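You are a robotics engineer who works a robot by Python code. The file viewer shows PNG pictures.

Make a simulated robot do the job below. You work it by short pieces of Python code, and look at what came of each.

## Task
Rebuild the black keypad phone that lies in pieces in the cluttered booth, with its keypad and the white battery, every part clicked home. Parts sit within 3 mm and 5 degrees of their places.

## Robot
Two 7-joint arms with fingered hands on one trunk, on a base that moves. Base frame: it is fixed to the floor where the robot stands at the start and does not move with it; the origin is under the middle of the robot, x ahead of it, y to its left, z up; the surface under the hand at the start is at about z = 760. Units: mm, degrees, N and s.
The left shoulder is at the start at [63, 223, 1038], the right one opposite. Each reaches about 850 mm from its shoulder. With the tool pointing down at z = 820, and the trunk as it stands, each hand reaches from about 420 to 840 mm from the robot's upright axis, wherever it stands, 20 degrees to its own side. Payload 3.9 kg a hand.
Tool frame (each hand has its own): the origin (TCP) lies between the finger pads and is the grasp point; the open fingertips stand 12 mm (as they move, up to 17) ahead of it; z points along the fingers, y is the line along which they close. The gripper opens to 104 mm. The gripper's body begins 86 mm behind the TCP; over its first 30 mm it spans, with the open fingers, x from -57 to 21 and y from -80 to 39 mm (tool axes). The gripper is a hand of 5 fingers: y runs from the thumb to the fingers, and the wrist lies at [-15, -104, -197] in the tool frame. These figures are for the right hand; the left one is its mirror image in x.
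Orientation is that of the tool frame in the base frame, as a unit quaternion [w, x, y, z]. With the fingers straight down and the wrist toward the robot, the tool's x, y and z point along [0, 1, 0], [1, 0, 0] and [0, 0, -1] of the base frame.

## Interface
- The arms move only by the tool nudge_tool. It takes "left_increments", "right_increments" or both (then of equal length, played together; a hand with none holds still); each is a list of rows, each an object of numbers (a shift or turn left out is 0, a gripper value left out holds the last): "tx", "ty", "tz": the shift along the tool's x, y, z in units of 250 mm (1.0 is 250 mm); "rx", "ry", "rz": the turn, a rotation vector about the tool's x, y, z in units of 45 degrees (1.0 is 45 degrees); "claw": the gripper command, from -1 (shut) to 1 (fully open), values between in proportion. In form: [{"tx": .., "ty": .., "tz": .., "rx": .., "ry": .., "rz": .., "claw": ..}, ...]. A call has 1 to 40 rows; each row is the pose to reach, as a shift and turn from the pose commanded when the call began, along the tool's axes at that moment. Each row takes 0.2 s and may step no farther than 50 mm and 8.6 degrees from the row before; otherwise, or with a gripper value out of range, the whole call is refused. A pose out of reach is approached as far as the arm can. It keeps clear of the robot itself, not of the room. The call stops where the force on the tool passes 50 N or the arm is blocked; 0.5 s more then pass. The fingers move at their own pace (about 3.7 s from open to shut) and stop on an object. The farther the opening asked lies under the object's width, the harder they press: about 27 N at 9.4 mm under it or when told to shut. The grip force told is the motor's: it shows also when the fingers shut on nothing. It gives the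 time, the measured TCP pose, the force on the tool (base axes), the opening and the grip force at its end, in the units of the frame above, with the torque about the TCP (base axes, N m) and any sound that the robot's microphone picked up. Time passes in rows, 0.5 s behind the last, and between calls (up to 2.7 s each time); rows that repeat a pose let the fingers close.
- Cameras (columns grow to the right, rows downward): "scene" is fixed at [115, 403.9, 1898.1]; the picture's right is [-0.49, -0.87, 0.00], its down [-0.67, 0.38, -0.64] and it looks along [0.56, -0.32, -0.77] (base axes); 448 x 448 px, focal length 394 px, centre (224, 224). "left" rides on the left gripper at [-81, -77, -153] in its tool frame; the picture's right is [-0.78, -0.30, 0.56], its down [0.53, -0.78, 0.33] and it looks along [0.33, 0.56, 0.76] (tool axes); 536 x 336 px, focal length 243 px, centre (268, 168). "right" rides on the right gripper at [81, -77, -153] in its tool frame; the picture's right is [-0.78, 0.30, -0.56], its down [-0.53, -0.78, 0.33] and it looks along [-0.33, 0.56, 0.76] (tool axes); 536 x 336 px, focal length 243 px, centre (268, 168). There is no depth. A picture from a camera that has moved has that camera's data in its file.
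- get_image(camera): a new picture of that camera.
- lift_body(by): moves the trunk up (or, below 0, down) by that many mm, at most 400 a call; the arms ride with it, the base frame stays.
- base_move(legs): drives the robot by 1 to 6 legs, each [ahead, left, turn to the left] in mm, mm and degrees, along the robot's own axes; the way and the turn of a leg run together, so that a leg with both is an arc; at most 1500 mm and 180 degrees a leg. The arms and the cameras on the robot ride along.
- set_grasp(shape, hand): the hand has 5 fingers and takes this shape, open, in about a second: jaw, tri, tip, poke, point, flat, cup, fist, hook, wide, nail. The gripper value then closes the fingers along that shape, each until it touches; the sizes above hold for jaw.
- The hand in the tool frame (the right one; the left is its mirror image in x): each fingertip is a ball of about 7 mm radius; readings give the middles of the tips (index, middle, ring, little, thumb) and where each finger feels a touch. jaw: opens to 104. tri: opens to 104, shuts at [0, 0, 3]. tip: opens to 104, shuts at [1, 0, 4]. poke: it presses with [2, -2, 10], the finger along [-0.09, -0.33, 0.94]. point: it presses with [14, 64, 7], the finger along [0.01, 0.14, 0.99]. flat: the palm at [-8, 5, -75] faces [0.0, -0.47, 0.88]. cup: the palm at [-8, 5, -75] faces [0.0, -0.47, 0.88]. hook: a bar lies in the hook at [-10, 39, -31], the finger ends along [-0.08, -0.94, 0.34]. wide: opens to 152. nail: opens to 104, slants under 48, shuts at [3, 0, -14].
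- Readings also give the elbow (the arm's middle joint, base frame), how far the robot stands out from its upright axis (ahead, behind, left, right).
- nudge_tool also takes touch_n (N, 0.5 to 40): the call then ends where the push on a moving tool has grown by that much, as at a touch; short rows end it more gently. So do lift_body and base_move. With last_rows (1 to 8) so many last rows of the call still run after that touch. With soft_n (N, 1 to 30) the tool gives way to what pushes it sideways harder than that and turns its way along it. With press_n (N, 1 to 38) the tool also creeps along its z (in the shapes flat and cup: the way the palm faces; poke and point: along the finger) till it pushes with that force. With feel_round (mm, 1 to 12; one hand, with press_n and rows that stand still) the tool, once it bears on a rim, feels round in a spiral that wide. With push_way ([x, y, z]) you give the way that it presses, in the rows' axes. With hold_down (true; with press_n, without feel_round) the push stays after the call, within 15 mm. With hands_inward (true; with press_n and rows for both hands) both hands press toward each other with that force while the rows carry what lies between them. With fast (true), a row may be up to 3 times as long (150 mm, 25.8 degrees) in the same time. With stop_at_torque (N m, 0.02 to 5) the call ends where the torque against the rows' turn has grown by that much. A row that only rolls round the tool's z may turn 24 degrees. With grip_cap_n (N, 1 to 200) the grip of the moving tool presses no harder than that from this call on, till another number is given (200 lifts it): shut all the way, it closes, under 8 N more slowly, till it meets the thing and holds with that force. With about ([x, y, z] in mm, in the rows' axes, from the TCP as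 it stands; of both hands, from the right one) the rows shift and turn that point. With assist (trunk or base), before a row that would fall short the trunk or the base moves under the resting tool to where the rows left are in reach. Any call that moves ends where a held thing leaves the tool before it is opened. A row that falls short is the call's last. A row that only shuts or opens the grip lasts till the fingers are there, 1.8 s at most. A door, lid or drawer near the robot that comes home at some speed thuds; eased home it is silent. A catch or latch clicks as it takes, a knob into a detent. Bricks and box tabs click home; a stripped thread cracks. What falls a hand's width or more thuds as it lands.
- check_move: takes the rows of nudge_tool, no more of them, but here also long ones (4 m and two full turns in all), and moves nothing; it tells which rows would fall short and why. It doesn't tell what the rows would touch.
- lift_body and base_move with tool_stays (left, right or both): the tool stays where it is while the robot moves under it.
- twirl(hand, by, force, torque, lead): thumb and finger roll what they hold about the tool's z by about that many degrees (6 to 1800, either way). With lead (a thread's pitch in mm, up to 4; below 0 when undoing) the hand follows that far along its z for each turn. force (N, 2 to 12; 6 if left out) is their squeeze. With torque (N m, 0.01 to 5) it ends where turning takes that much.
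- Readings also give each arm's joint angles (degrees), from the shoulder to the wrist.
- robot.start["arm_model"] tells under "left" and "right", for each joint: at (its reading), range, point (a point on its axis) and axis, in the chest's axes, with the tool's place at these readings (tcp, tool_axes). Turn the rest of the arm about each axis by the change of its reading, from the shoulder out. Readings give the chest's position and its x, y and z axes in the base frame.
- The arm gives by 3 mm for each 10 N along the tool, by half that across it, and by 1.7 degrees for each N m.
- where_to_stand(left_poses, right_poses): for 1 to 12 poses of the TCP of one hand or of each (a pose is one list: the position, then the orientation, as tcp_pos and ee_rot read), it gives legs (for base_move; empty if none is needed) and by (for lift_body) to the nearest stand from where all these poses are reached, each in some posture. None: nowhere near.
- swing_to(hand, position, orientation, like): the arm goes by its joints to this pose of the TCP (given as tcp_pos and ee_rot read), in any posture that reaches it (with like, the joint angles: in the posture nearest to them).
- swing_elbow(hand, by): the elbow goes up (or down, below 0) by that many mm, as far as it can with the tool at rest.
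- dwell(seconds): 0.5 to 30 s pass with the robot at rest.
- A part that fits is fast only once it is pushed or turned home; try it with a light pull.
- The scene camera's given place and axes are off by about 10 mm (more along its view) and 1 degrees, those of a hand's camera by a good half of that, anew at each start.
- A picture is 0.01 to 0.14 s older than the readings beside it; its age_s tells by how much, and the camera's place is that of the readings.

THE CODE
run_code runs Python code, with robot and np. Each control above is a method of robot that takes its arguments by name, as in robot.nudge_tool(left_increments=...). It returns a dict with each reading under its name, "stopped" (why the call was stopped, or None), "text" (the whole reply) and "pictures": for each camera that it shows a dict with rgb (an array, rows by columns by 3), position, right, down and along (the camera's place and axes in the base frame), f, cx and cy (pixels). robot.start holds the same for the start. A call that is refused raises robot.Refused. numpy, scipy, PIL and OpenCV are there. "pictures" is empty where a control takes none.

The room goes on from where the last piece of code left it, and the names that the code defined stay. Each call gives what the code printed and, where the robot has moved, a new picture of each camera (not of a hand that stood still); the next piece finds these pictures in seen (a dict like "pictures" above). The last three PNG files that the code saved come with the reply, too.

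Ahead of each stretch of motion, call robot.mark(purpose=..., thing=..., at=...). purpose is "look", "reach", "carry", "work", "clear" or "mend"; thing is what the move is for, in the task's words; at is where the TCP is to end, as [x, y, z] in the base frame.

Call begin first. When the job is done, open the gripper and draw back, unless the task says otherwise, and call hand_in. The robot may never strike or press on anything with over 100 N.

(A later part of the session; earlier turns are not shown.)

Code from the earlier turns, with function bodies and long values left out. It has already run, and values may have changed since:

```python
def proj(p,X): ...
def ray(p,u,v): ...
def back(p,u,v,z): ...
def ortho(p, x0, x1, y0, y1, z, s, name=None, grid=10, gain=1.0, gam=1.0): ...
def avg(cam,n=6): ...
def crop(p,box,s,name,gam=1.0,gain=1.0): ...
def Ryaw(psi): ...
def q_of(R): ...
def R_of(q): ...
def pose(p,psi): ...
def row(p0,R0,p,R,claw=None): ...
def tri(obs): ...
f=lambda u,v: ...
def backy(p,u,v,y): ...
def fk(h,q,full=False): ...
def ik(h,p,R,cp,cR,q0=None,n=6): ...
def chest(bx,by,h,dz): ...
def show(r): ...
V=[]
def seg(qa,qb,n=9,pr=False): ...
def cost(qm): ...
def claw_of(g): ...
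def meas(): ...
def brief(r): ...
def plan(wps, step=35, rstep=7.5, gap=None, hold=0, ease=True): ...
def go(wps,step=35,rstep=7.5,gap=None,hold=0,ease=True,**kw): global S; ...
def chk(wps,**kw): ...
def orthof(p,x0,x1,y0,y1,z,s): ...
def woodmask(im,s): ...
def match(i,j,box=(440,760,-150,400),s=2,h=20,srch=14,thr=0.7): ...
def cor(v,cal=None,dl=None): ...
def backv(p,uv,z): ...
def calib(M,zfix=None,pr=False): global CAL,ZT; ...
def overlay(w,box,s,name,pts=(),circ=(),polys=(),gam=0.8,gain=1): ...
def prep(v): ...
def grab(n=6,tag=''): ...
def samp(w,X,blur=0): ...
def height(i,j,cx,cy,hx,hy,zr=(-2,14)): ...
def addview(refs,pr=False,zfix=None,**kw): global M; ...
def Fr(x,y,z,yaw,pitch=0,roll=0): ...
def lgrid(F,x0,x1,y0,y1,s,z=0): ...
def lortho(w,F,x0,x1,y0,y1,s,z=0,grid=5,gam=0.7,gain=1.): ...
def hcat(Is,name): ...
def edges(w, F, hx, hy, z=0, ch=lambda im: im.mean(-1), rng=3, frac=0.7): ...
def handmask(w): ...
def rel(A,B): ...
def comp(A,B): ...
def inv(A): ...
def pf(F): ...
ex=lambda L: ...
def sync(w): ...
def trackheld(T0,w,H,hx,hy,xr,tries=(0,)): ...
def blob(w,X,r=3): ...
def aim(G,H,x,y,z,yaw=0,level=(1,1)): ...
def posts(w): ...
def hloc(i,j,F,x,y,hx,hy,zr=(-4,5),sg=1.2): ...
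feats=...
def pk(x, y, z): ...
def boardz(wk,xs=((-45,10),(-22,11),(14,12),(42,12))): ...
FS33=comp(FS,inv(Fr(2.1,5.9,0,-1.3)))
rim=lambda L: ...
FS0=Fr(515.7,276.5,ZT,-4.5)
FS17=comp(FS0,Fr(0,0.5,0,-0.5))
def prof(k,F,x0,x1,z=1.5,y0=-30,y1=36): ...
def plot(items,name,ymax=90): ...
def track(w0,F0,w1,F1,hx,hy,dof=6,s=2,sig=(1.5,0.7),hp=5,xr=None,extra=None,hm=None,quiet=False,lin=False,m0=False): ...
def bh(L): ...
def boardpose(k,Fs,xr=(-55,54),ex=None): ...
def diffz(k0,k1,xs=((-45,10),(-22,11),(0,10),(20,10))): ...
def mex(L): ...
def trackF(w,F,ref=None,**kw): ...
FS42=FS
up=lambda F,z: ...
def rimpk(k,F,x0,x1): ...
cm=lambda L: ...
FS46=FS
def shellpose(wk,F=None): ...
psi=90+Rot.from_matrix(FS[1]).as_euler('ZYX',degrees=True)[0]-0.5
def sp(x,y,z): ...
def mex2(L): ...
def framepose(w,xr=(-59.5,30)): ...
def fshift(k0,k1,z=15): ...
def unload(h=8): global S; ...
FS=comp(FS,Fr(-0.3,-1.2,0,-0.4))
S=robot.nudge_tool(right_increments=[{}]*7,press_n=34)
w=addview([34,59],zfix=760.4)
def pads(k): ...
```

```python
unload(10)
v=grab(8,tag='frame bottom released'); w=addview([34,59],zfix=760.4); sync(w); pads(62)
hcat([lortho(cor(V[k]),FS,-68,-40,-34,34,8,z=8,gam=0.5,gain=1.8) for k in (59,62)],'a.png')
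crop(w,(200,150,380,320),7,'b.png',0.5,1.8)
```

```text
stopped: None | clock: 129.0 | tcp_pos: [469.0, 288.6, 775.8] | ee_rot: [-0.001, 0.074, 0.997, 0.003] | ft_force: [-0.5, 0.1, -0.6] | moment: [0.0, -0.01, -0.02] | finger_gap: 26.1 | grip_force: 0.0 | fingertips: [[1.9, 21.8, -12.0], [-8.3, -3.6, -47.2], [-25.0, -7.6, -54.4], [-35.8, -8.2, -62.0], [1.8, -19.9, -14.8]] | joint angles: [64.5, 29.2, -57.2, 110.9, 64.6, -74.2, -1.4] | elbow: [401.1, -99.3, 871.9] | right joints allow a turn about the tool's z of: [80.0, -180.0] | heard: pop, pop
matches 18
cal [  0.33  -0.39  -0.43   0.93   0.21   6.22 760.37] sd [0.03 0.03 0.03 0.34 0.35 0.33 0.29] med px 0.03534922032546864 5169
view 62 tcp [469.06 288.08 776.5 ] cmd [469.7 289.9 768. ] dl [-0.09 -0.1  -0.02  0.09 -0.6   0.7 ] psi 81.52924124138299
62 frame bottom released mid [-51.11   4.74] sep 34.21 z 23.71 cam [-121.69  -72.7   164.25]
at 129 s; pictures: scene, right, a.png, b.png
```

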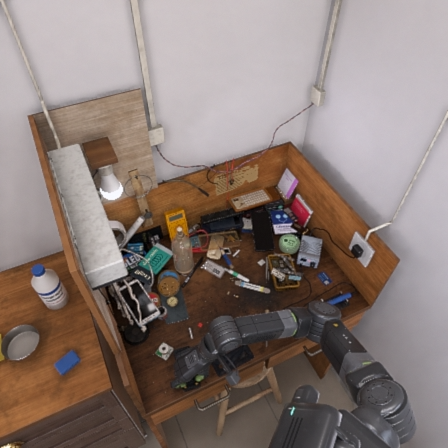

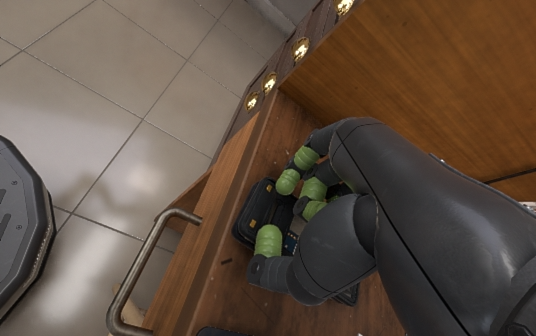

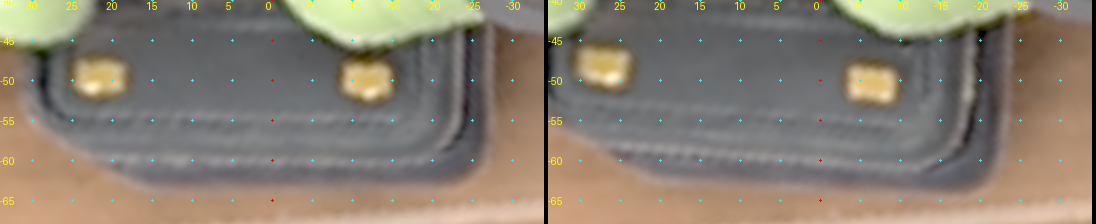

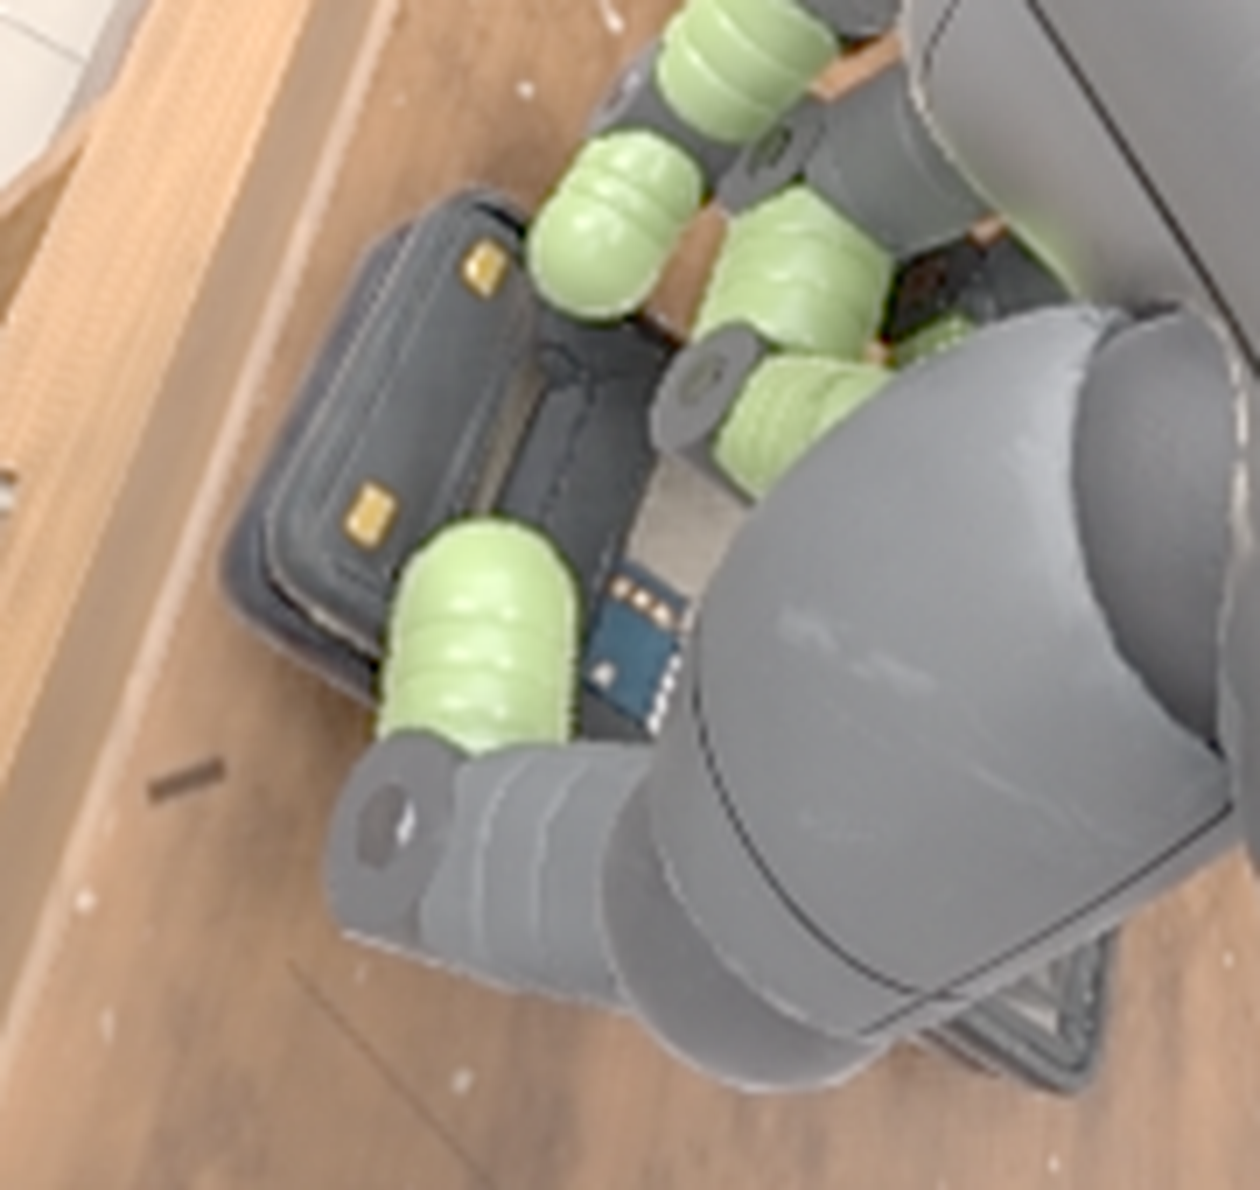

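```python
F6=up(FS42,6)
for n,f_ in {'speaker':(46,0,9,13),'spk centre':(46,0,4,4),'ring':(34,16,6,6)}.items():
    print(n,[hloc(42,j,F6,*f_,sg=2) for j in (43,44,39)])
for n,f_ in feats.items(): print(n,hloc(42,39,F6,*f_),hloc(42,41,F6,*f_),hloc(39,41,F6,*f_))
crop(V[43],(60,0,230,50),8,'a.png',0.45,2)
crop(V[24],(250,85,320,160),14,'b.png',0.45,2.2)
crop(V[23],(105,100,295,250),7,'c.png',0.55,1.5)
```

```text
speaker ['4.35(0.62)', '2.05(0.14)', '10.80(0.66)']
spk centre ['7.45(0.93)', '7.45(0.00)', '11.00(0.73)']
ring ['4.10(0.00)', '2.05(0.00)', '8.75(0.94)']
usb 9.10(0.99) 9.65(0.99) 9.30(0.98)
chipW 9.00(1.00) 8.70(0.99) 8.75(0.99)
black 6.95(0.98) 8.35(0.98) 7.75(0.97)
pink 7.15(0.99) 7.00(0.98) 7.10(0.99)
shield bot 7.75(1.00) 8.25(1.00) 8.05(0.99)
shield top 6.65(0.99) 7.15(0.92) 7.10(0.93)
barcode 7.25(0.99) 2.10(-0.07) 2.05(-0.03)
qr 7.20(0.91) 8.70(0.68) 9.60(0.58)
label top 7.60(1.00) 11.00(0.20) 11.00(0.20)
ring 9.50(0.95) 7.55(0.07) 6.30(0.15)
speaker 9.85(0.79) 10.95(-0.01) 7.15(0.11)
at 129 s; pictures: a.png, b.png, c.png
```

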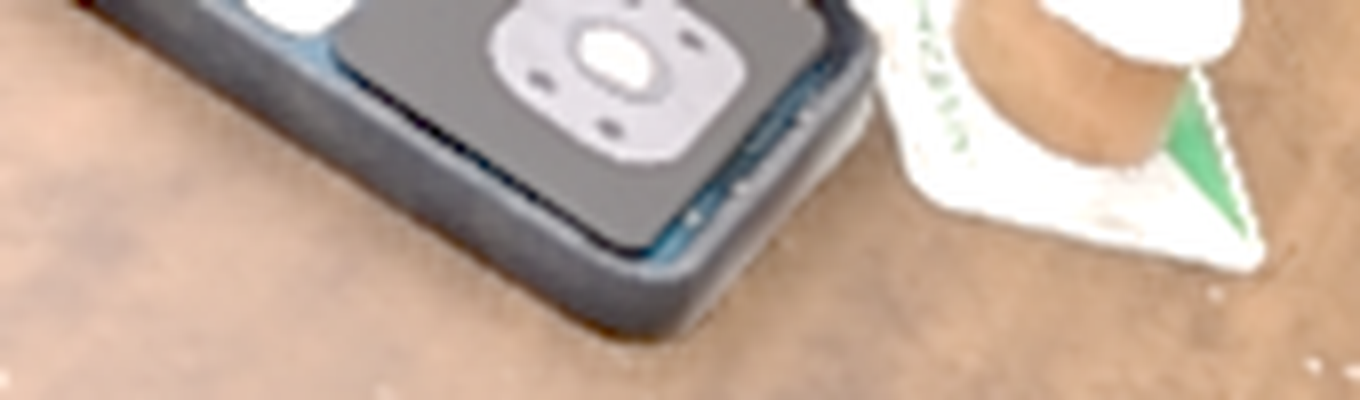

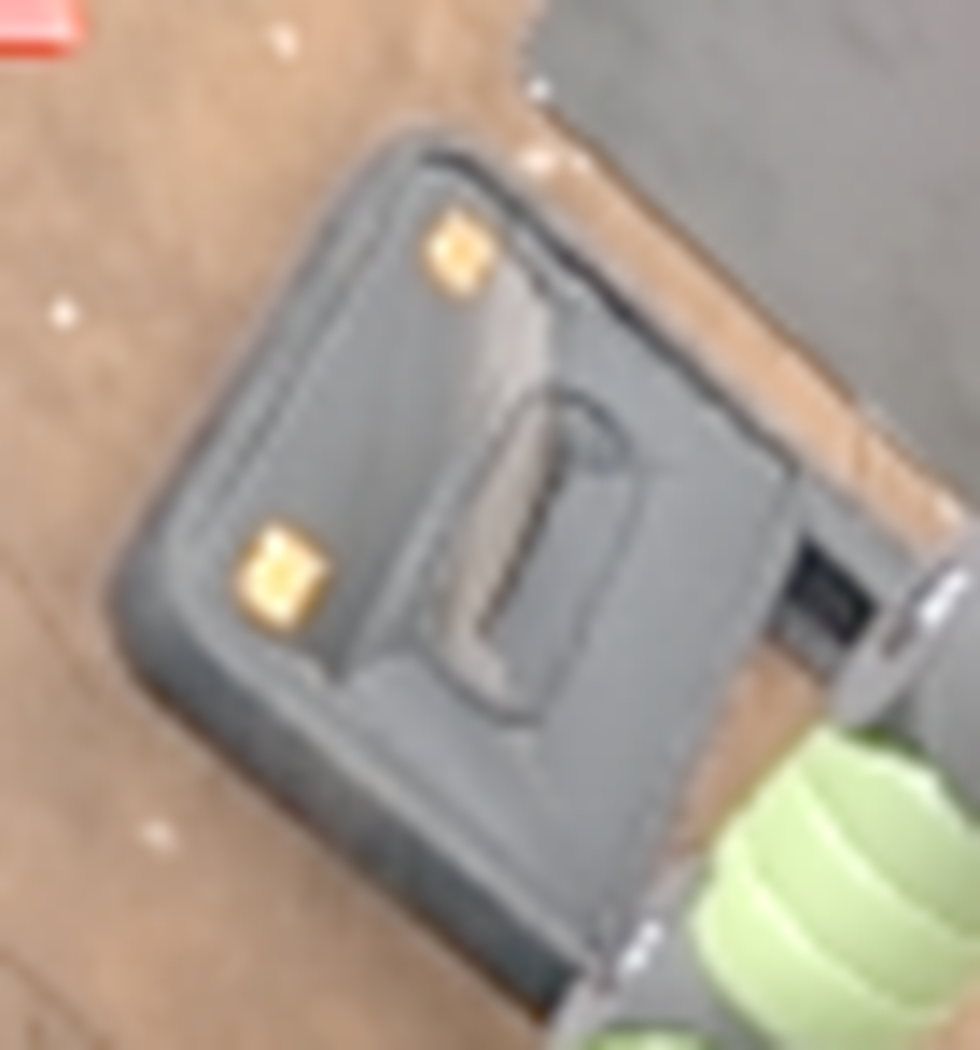

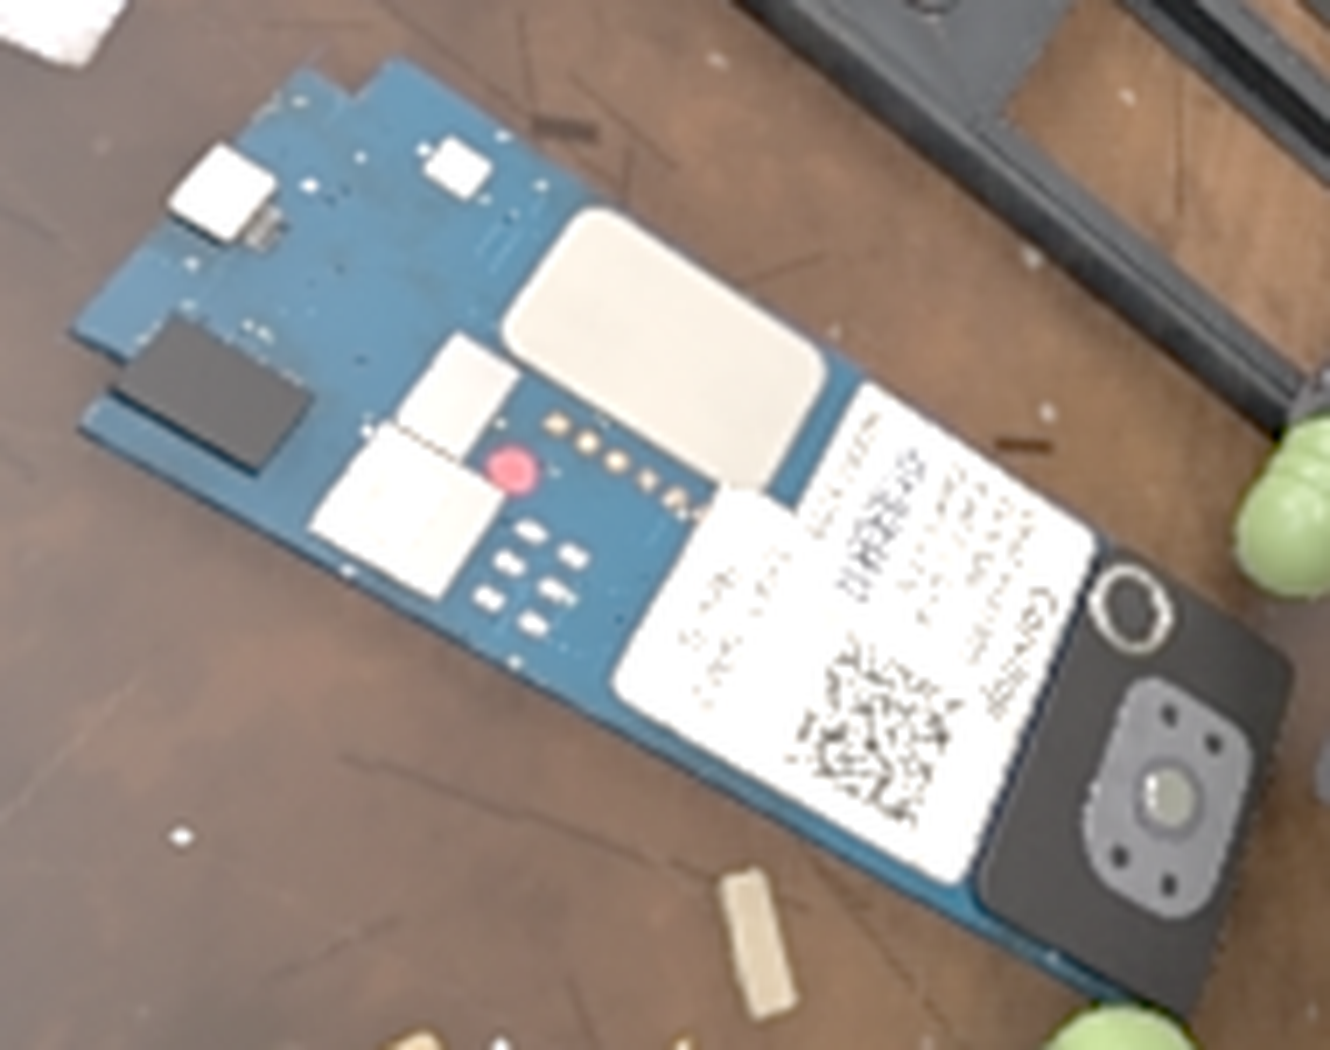

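```python
import inspect, time
brief(S)
from PIL import Image
r=robot.get_image(camera='right'); Image.fromarray(r['pictures']['right']['rgb']).resize((1072,672),Image.LANCZOS).save('r.png')
r=robot.get_image(camera='scene'); Image.fromarray(r['pictures']['scene']['rgb']).resize((896,896),Image.LANCZOS).save('s.png')
```

```text
stopped: None | clock: 129.0 | tcp_pos: [469.0, 288.6, 775.8] | ee_rot: [-0.001, 0.074, 0.997, 0.003] | ft_force: [-0.5, 0.1, -0.6] | moment: [0.0, -0.01, -0.02] | finger_gap: 26.1 | grip_force: 0.0 | fingertips: [[1.9, 21.8, -12.0], [-8.3, -3.6, -47.2], [-25.0, -7.6, -54.4], [-35.8, -8.2, -62.0], [1.8, -19.9, -14.8]] | joint angles: [64.5, 29.2, -57.2, 110.9, 64.6, -74.2, -1.4] | elbow: [401.1, -99.3, 871.9] | right joints allow a turn about the tool's z of: [80.0, -180.0] | heard: pop, pop
at 129 s; pictures: r.png, s.png
```

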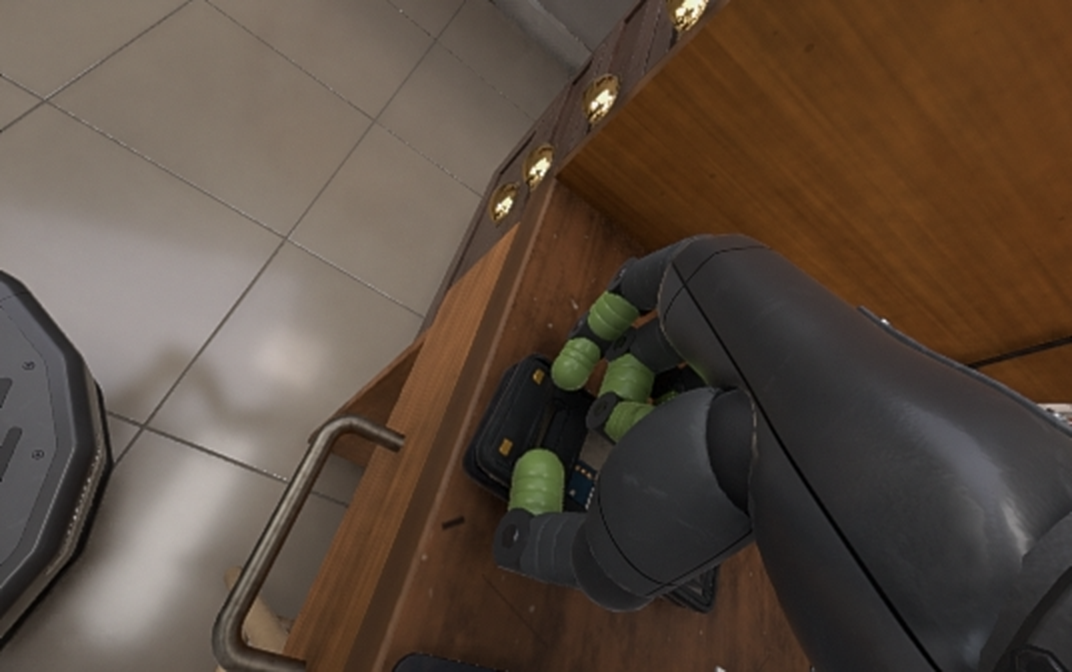

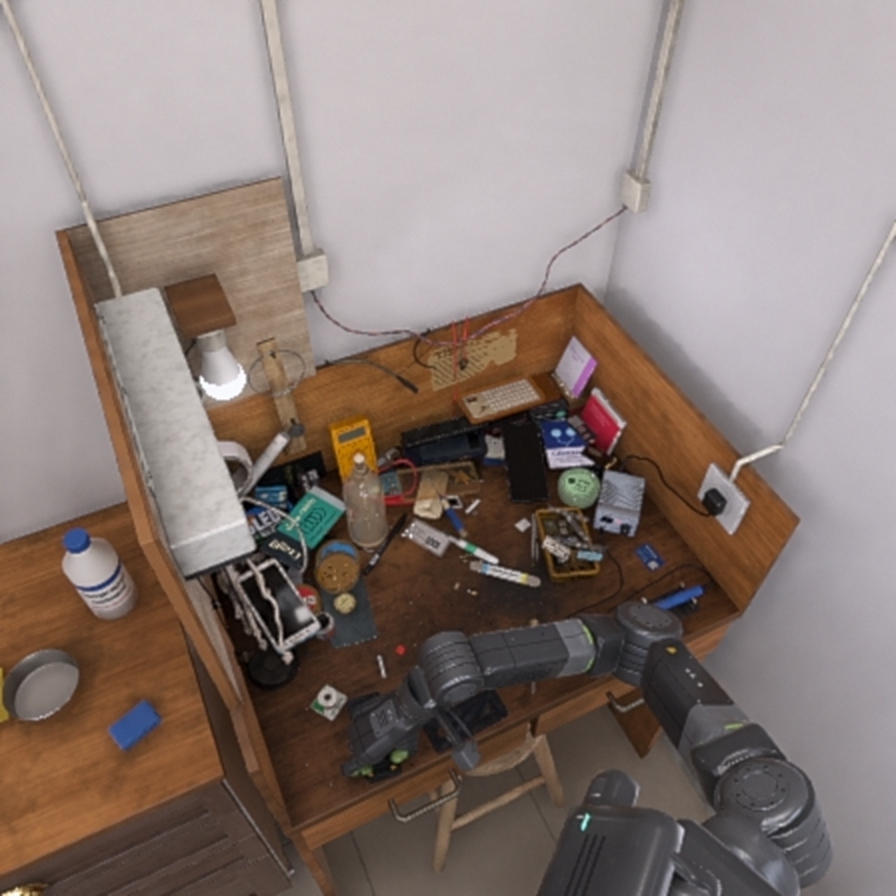

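```python
for i,v in enumerate(V): print(i,v['tag'],np.round(v['tcp'],1), round(float(np.degrees(np.arctan2(v['R'][1,1],v['R'][0,1]))),1))
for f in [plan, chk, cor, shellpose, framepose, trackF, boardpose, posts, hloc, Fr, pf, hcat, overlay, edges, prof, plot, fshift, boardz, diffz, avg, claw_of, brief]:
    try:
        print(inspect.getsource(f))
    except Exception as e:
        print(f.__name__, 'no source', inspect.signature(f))
```

```text
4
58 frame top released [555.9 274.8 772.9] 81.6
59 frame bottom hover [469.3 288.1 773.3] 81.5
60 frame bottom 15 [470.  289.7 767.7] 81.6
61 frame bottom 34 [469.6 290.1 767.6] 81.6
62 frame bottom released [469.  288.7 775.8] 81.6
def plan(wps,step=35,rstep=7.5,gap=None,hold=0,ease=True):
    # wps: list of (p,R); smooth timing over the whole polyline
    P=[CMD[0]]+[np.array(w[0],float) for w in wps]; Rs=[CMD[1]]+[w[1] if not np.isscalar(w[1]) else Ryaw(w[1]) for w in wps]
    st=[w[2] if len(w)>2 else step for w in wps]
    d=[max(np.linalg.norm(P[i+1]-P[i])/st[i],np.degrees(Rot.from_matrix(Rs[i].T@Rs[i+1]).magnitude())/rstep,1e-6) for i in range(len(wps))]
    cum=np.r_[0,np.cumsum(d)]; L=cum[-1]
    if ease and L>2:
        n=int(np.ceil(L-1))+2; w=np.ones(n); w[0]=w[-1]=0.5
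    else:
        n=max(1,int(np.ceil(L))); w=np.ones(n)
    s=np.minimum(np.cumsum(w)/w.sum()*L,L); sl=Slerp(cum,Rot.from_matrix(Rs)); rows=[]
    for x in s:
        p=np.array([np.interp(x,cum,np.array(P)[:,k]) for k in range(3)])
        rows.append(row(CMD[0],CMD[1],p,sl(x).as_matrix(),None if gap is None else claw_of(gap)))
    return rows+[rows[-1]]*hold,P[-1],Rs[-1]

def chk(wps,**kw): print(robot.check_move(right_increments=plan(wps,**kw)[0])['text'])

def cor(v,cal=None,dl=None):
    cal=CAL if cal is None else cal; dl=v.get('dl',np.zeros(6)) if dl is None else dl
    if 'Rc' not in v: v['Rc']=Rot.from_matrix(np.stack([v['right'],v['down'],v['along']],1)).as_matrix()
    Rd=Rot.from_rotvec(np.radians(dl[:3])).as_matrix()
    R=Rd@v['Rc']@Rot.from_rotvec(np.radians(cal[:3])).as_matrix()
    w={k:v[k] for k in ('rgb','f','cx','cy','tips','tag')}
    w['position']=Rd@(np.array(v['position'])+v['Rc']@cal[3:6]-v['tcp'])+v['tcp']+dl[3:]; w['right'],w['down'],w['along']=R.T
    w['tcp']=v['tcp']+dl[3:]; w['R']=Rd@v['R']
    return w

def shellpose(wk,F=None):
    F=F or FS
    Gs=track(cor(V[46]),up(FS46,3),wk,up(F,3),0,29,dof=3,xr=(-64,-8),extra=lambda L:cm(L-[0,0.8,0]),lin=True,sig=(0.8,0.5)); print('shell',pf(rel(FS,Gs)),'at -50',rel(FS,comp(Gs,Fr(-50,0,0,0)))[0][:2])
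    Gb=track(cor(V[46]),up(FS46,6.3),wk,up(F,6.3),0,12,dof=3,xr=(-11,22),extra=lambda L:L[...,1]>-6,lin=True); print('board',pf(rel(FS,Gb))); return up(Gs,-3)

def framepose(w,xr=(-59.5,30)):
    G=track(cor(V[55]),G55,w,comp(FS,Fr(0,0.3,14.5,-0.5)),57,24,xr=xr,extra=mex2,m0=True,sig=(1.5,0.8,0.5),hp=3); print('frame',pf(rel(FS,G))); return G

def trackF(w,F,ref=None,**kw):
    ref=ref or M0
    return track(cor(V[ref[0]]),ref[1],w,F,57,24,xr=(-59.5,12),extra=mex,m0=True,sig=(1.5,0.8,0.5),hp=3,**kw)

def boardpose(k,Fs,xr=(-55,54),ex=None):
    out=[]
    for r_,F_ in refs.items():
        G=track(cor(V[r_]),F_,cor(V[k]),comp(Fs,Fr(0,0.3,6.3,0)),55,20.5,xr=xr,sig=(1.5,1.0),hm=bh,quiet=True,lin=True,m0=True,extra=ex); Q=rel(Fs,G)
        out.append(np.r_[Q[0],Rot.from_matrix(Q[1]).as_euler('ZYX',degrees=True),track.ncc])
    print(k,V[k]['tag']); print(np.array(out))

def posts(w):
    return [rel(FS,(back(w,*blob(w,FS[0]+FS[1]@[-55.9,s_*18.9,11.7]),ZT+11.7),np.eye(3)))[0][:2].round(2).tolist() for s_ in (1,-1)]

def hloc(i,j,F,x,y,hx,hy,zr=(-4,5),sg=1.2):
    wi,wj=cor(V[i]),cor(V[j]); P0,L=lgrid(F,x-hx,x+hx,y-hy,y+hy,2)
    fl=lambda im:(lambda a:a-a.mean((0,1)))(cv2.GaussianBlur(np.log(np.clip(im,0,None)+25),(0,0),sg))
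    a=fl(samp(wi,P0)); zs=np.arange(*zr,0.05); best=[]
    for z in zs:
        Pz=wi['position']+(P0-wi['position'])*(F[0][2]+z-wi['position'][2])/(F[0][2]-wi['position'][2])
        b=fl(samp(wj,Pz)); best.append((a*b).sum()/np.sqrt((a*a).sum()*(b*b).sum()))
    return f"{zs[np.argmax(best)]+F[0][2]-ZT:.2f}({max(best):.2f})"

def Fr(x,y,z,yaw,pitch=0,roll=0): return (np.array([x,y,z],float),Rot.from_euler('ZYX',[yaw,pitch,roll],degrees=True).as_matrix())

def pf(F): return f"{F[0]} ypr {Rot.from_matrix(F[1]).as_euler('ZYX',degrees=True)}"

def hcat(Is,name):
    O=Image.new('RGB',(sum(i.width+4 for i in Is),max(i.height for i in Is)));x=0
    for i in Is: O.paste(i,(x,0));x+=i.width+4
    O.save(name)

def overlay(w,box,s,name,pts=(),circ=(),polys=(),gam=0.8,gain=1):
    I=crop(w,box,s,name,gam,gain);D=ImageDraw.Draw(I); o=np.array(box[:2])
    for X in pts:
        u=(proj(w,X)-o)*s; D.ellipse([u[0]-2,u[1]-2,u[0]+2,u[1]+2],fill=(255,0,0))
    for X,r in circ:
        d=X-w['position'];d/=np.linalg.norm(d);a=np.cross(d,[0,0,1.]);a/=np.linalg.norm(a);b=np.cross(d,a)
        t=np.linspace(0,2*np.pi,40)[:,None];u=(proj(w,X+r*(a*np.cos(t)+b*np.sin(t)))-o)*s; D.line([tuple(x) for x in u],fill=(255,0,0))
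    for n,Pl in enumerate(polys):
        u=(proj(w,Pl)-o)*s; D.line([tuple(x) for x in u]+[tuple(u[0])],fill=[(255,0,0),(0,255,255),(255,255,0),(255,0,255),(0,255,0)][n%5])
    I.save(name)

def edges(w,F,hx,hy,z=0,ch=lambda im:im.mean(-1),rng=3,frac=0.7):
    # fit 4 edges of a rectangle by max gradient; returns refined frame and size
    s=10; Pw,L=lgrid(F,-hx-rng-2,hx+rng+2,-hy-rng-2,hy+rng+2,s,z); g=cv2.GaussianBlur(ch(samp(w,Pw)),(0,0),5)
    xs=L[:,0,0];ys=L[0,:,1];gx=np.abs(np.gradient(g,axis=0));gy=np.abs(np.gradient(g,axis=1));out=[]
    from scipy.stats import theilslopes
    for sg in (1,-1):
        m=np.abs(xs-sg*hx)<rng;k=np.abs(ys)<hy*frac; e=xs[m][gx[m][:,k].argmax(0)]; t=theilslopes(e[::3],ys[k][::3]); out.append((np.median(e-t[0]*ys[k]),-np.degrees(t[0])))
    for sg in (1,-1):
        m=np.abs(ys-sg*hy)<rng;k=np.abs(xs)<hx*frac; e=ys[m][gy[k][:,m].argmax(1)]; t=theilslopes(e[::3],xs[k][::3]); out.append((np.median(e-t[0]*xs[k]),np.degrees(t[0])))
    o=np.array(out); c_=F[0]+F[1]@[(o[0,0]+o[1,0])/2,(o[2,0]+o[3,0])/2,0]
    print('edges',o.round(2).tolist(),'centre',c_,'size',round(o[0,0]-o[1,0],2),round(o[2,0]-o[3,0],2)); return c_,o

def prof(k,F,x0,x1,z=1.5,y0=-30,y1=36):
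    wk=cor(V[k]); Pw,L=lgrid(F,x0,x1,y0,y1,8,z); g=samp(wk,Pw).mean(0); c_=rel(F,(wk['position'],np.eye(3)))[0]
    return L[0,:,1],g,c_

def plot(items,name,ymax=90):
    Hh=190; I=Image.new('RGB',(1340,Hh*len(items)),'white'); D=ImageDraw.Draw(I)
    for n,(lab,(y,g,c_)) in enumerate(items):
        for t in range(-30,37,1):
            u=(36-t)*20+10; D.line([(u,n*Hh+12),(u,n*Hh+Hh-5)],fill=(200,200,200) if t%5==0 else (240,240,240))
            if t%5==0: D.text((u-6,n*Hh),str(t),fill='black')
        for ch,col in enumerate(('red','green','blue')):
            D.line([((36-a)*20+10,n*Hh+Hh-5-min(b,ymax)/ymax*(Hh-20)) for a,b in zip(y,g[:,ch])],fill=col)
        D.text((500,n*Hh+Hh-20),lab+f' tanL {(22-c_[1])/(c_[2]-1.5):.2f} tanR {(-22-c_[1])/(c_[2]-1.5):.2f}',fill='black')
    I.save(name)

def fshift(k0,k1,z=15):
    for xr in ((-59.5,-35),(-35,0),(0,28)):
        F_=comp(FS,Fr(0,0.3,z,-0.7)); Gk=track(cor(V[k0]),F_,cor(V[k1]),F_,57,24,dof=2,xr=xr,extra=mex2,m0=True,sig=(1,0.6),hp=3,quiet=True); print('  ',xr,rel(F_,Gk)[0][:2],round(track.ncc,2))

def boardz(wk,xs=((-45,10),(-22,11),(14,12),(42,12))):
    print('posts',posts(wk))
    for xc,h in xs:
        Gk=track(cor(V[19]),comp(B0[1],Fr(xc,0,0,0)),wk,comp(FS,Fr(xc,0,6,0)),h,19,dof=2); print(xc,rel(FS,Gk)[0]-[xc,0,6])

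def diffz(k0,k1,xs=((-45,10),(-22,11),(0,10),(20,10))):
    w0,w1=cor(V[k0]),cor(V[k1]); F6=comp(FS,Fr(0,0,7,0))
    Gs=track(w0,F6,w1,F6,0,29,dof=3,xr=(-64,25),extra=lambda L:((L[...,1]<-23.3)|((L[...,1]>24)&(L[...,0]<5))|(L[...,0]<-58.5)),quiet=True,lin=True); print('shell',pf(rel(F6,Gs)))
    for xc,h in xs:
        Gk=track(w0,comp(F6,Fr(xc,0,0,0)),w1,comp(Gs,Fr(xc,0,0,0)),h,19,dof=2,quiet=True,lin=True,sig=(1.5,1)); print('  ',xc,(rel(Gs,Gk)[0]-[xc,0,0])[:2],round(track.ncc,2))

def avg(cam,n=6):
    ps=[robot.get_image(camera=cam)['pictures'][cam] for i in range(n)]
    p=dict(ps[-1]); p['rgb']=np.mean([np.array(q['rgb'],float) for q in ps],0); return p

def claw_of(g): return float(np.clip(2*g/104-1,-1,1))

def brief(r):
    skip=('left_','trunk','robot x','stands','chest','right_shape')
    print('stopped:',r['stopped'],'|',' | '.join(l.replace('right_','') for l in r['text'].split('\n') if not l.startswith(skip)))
at 129 s; pictures: none, as the robot has not moved
```

```python
for i,v in enumerate(V): print(i,v['tag'],np.round(v['tcp'],0), round(float(np.degrees(np.arctan2(v['R'][1,1],v['R'][0,1])))))
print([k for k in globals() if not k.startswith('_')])
```

```text
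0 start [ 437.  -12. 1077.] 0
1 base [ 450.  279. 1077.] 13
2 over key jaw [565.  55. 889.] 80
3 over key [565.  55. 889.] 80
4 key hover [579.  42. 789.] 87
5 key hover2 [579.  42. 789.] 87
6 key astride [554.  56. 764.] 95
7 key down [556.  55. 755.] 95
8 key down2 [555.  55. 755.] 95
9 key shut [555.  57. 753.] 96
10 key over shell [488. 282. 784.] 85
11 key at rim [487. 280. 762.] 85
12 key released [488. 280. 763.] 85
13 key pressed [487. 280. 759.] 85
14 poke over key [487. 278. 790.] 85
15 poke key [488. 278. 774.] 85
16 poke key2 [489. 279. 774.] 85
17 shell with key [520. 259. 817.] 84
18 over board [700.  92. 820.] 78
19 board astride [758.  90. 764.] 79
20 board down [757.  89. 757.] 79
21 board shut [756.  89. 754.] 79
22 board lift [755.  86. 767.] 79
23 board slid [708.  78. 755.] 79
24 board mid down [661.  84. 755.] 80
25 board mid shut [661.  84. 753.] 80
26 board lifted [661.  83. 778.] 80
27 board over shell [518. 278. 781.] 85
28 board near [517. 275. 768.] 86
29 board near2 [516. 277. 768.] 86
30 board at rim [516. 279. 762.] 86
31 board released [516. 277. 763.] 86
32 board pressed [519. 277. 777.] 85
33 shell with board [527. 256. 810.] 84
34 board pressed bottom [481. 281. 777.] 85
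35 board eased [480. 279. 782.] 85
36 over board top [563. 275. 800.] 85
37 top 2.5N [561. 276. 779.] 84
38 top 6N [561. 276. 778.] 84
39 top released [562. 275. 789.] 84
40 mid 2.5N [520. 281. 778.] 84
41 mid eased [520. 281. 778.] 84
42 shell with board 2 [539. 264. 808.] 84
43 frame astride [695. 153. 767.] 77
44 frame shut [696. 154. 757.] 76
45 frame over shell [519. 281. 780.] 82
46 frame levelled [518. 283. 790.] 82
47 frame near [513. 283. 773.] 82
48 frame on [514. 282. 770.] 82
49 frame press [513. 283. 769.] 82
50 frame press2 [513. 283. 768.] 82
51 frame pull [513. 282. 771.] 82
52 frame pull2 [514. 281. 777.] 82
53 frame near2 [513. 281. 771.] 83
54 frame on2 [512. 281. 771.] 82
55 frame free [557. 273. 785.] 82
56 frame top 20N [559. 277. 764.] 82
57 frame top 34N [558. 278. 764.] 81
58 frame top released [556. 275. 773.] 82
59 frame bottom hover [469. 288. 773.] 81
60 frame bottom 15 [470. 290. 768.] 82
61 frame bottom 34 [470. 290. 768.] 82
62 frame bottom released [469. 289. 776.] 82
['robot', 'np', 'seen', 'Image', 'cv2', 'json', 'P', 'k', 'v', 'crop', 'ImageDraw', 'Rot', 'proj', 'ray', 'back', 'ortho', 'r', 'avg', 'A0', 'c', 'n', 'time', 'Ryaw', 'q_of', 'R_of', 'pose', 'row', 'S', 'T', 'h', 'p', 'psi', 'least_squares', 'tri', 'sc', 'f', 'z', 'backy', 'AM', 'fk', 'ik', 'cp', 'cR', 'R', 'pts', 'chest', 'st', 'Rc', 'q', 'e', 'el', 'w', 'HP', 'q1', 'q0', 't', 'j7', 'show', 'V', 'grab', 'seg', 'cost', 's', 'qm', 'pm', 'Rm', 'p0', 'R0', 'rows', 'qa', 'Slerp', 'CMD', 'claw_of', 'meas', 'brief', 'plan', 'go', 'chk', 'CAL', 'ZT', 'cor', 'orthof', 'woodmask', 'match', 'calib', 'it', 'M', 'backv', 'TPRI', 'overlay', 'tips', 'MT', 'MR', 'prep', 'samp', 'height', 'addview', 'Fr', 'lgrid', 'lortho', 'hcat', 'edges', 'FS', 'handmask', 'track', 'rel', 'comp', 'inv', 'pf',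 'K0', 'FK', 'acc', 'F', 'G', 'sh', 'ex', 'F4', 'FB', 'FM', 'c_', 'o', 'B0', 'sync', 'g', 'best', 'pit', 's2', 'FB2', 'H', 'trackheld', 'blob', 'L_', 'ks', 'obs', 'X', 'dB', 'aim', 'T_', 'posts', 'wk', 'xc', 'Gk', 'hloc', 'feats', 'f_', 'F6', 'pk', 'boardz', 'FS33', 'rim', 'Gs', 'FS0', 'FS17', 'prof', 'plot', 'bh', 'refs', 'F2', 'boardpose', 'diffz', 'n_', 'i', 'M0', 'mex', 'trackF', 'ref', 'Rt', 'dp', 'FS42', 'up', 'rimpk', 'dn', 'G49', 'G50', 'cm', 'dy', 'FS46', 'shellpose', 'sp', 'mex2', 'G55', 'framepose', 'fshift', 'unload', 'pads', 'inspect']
at 129 s; pictures: none, as the robot has not moved
```

```python
print(pf(FS0),pf(FS17),pf(FS33),pf(FS42),pf(FS46),pf(FS),sep='\n')
hcat([lortho(cor(V[17]),FS17,-66,66,-32,32,7,z=2,gam=0.55),lortho(cor(V[33]),FS33,-66,66,-32,32,7,z=7,gam=0.55),lortho(cor(V[42]),FS42,-66,66,-32,32,7,z=7,gam=0.55)],'a.png')
crop(cor(V[17]),(180,130,380,336),5,'b.png',0.55)
crop(cor(V[42]),(180,130,380,336),5,'c.png',0.55)
```

```text
[515.7  276.5  760.42] ypr [-4.5  0.   0. ]
[515.74 277.   760.42] ypr [-5.  0.  0.]
[514.93 277.47 760.42] ypr [-5.  0.  0.]
[516.93 281.51 760.42] ypr [-7.41  0.    0.  ]
[513.04 283.37 760.42] ypr [-7.61  0.    0.  ]
[512.5  279.52 760.42] ypr [-9.06  0.    0.  ]
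at 129 s; pictures: a.png, b.png, c.png
```

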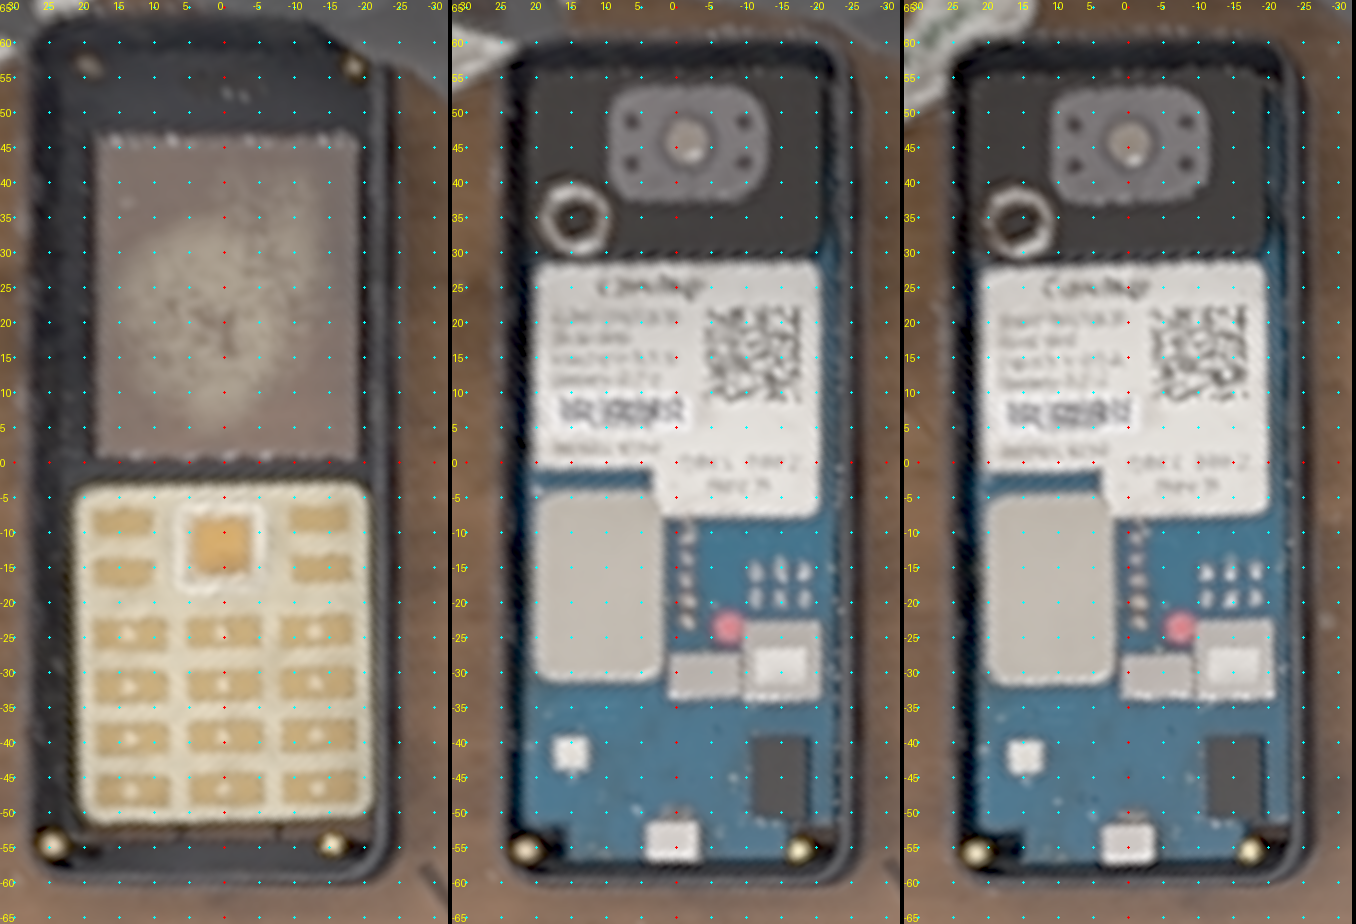

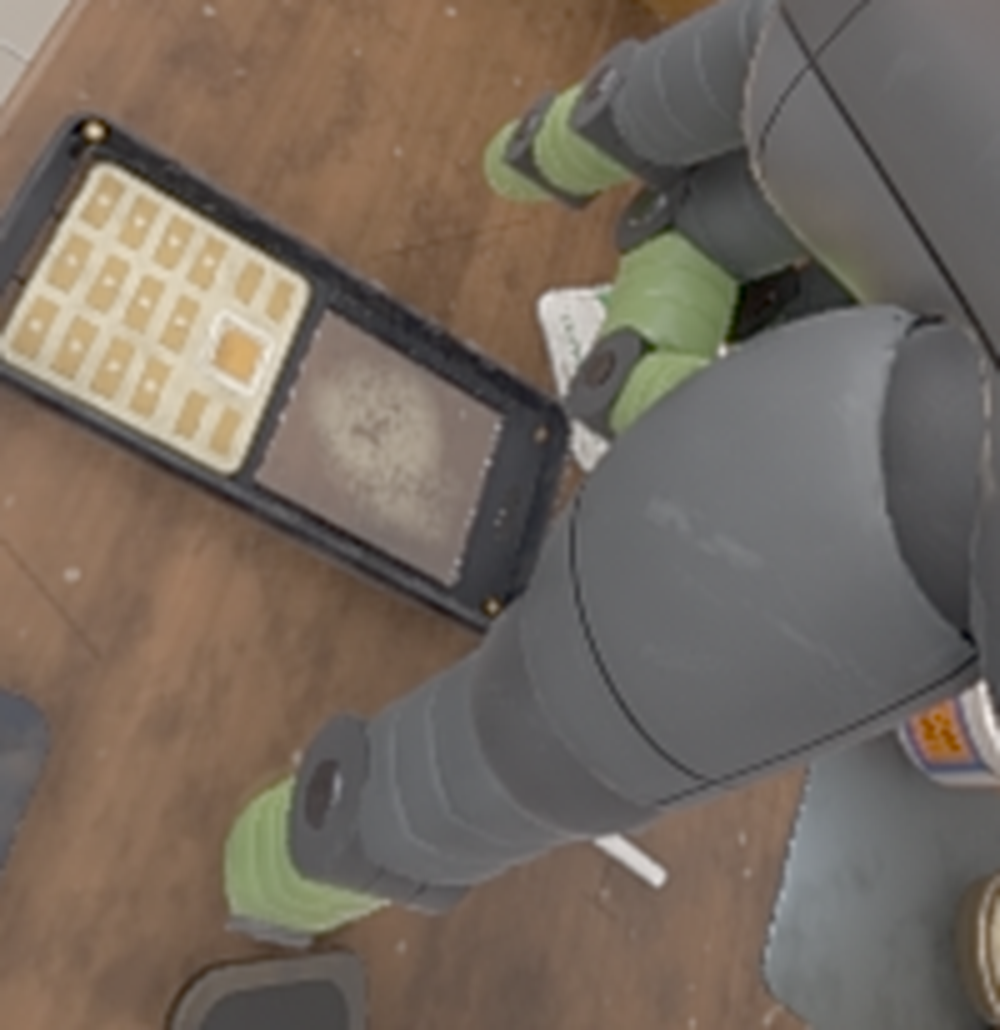

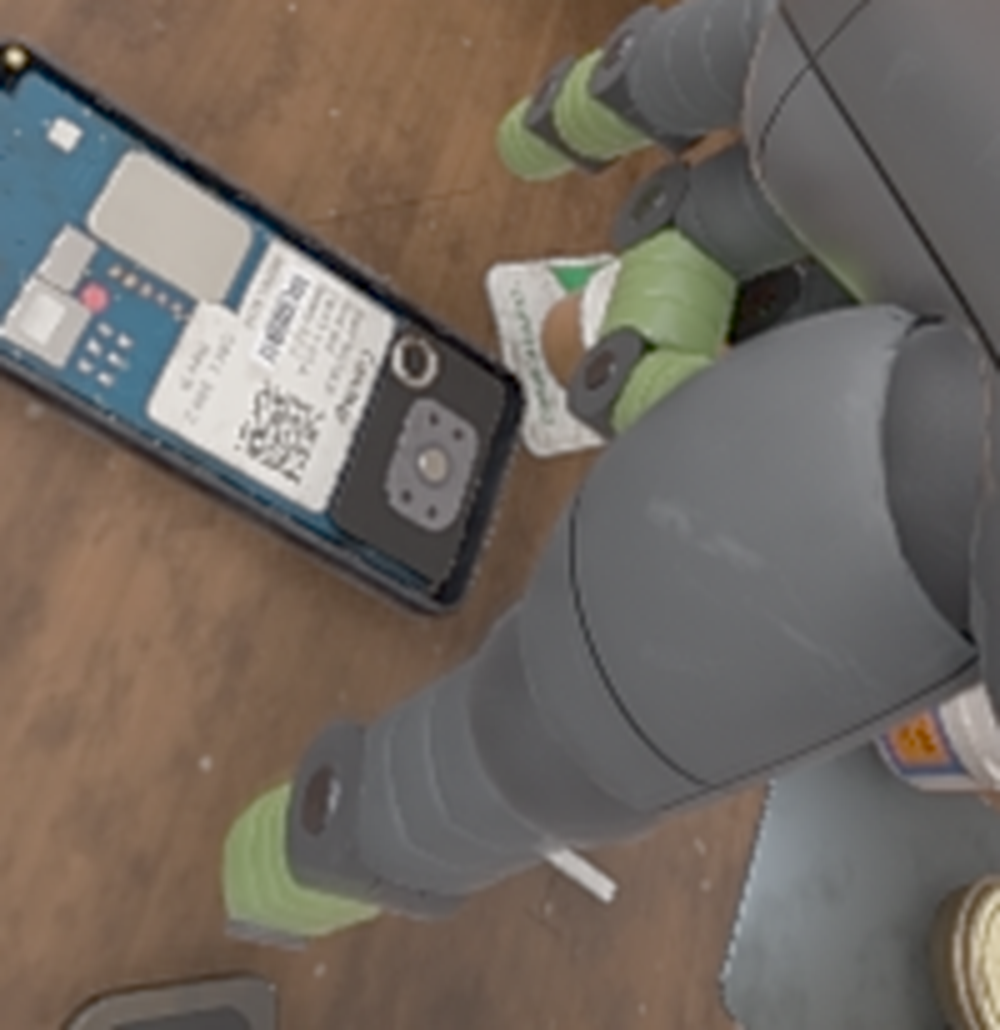

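```python
hcat([lortho(cor(V[k]),FS0,-66,66,-32,32,6,z=1.1,gam=0.55) for k in (1,10,11)],'a.png')
crop(cor(V[10]),(200,130,400,336),5,'b.png',0.55)
crop(cor(V[4]),(150,130,400,336),5,'c.png',0.7)
```

```text
at 129 s; pictures: a.png, b.png, c.png
```

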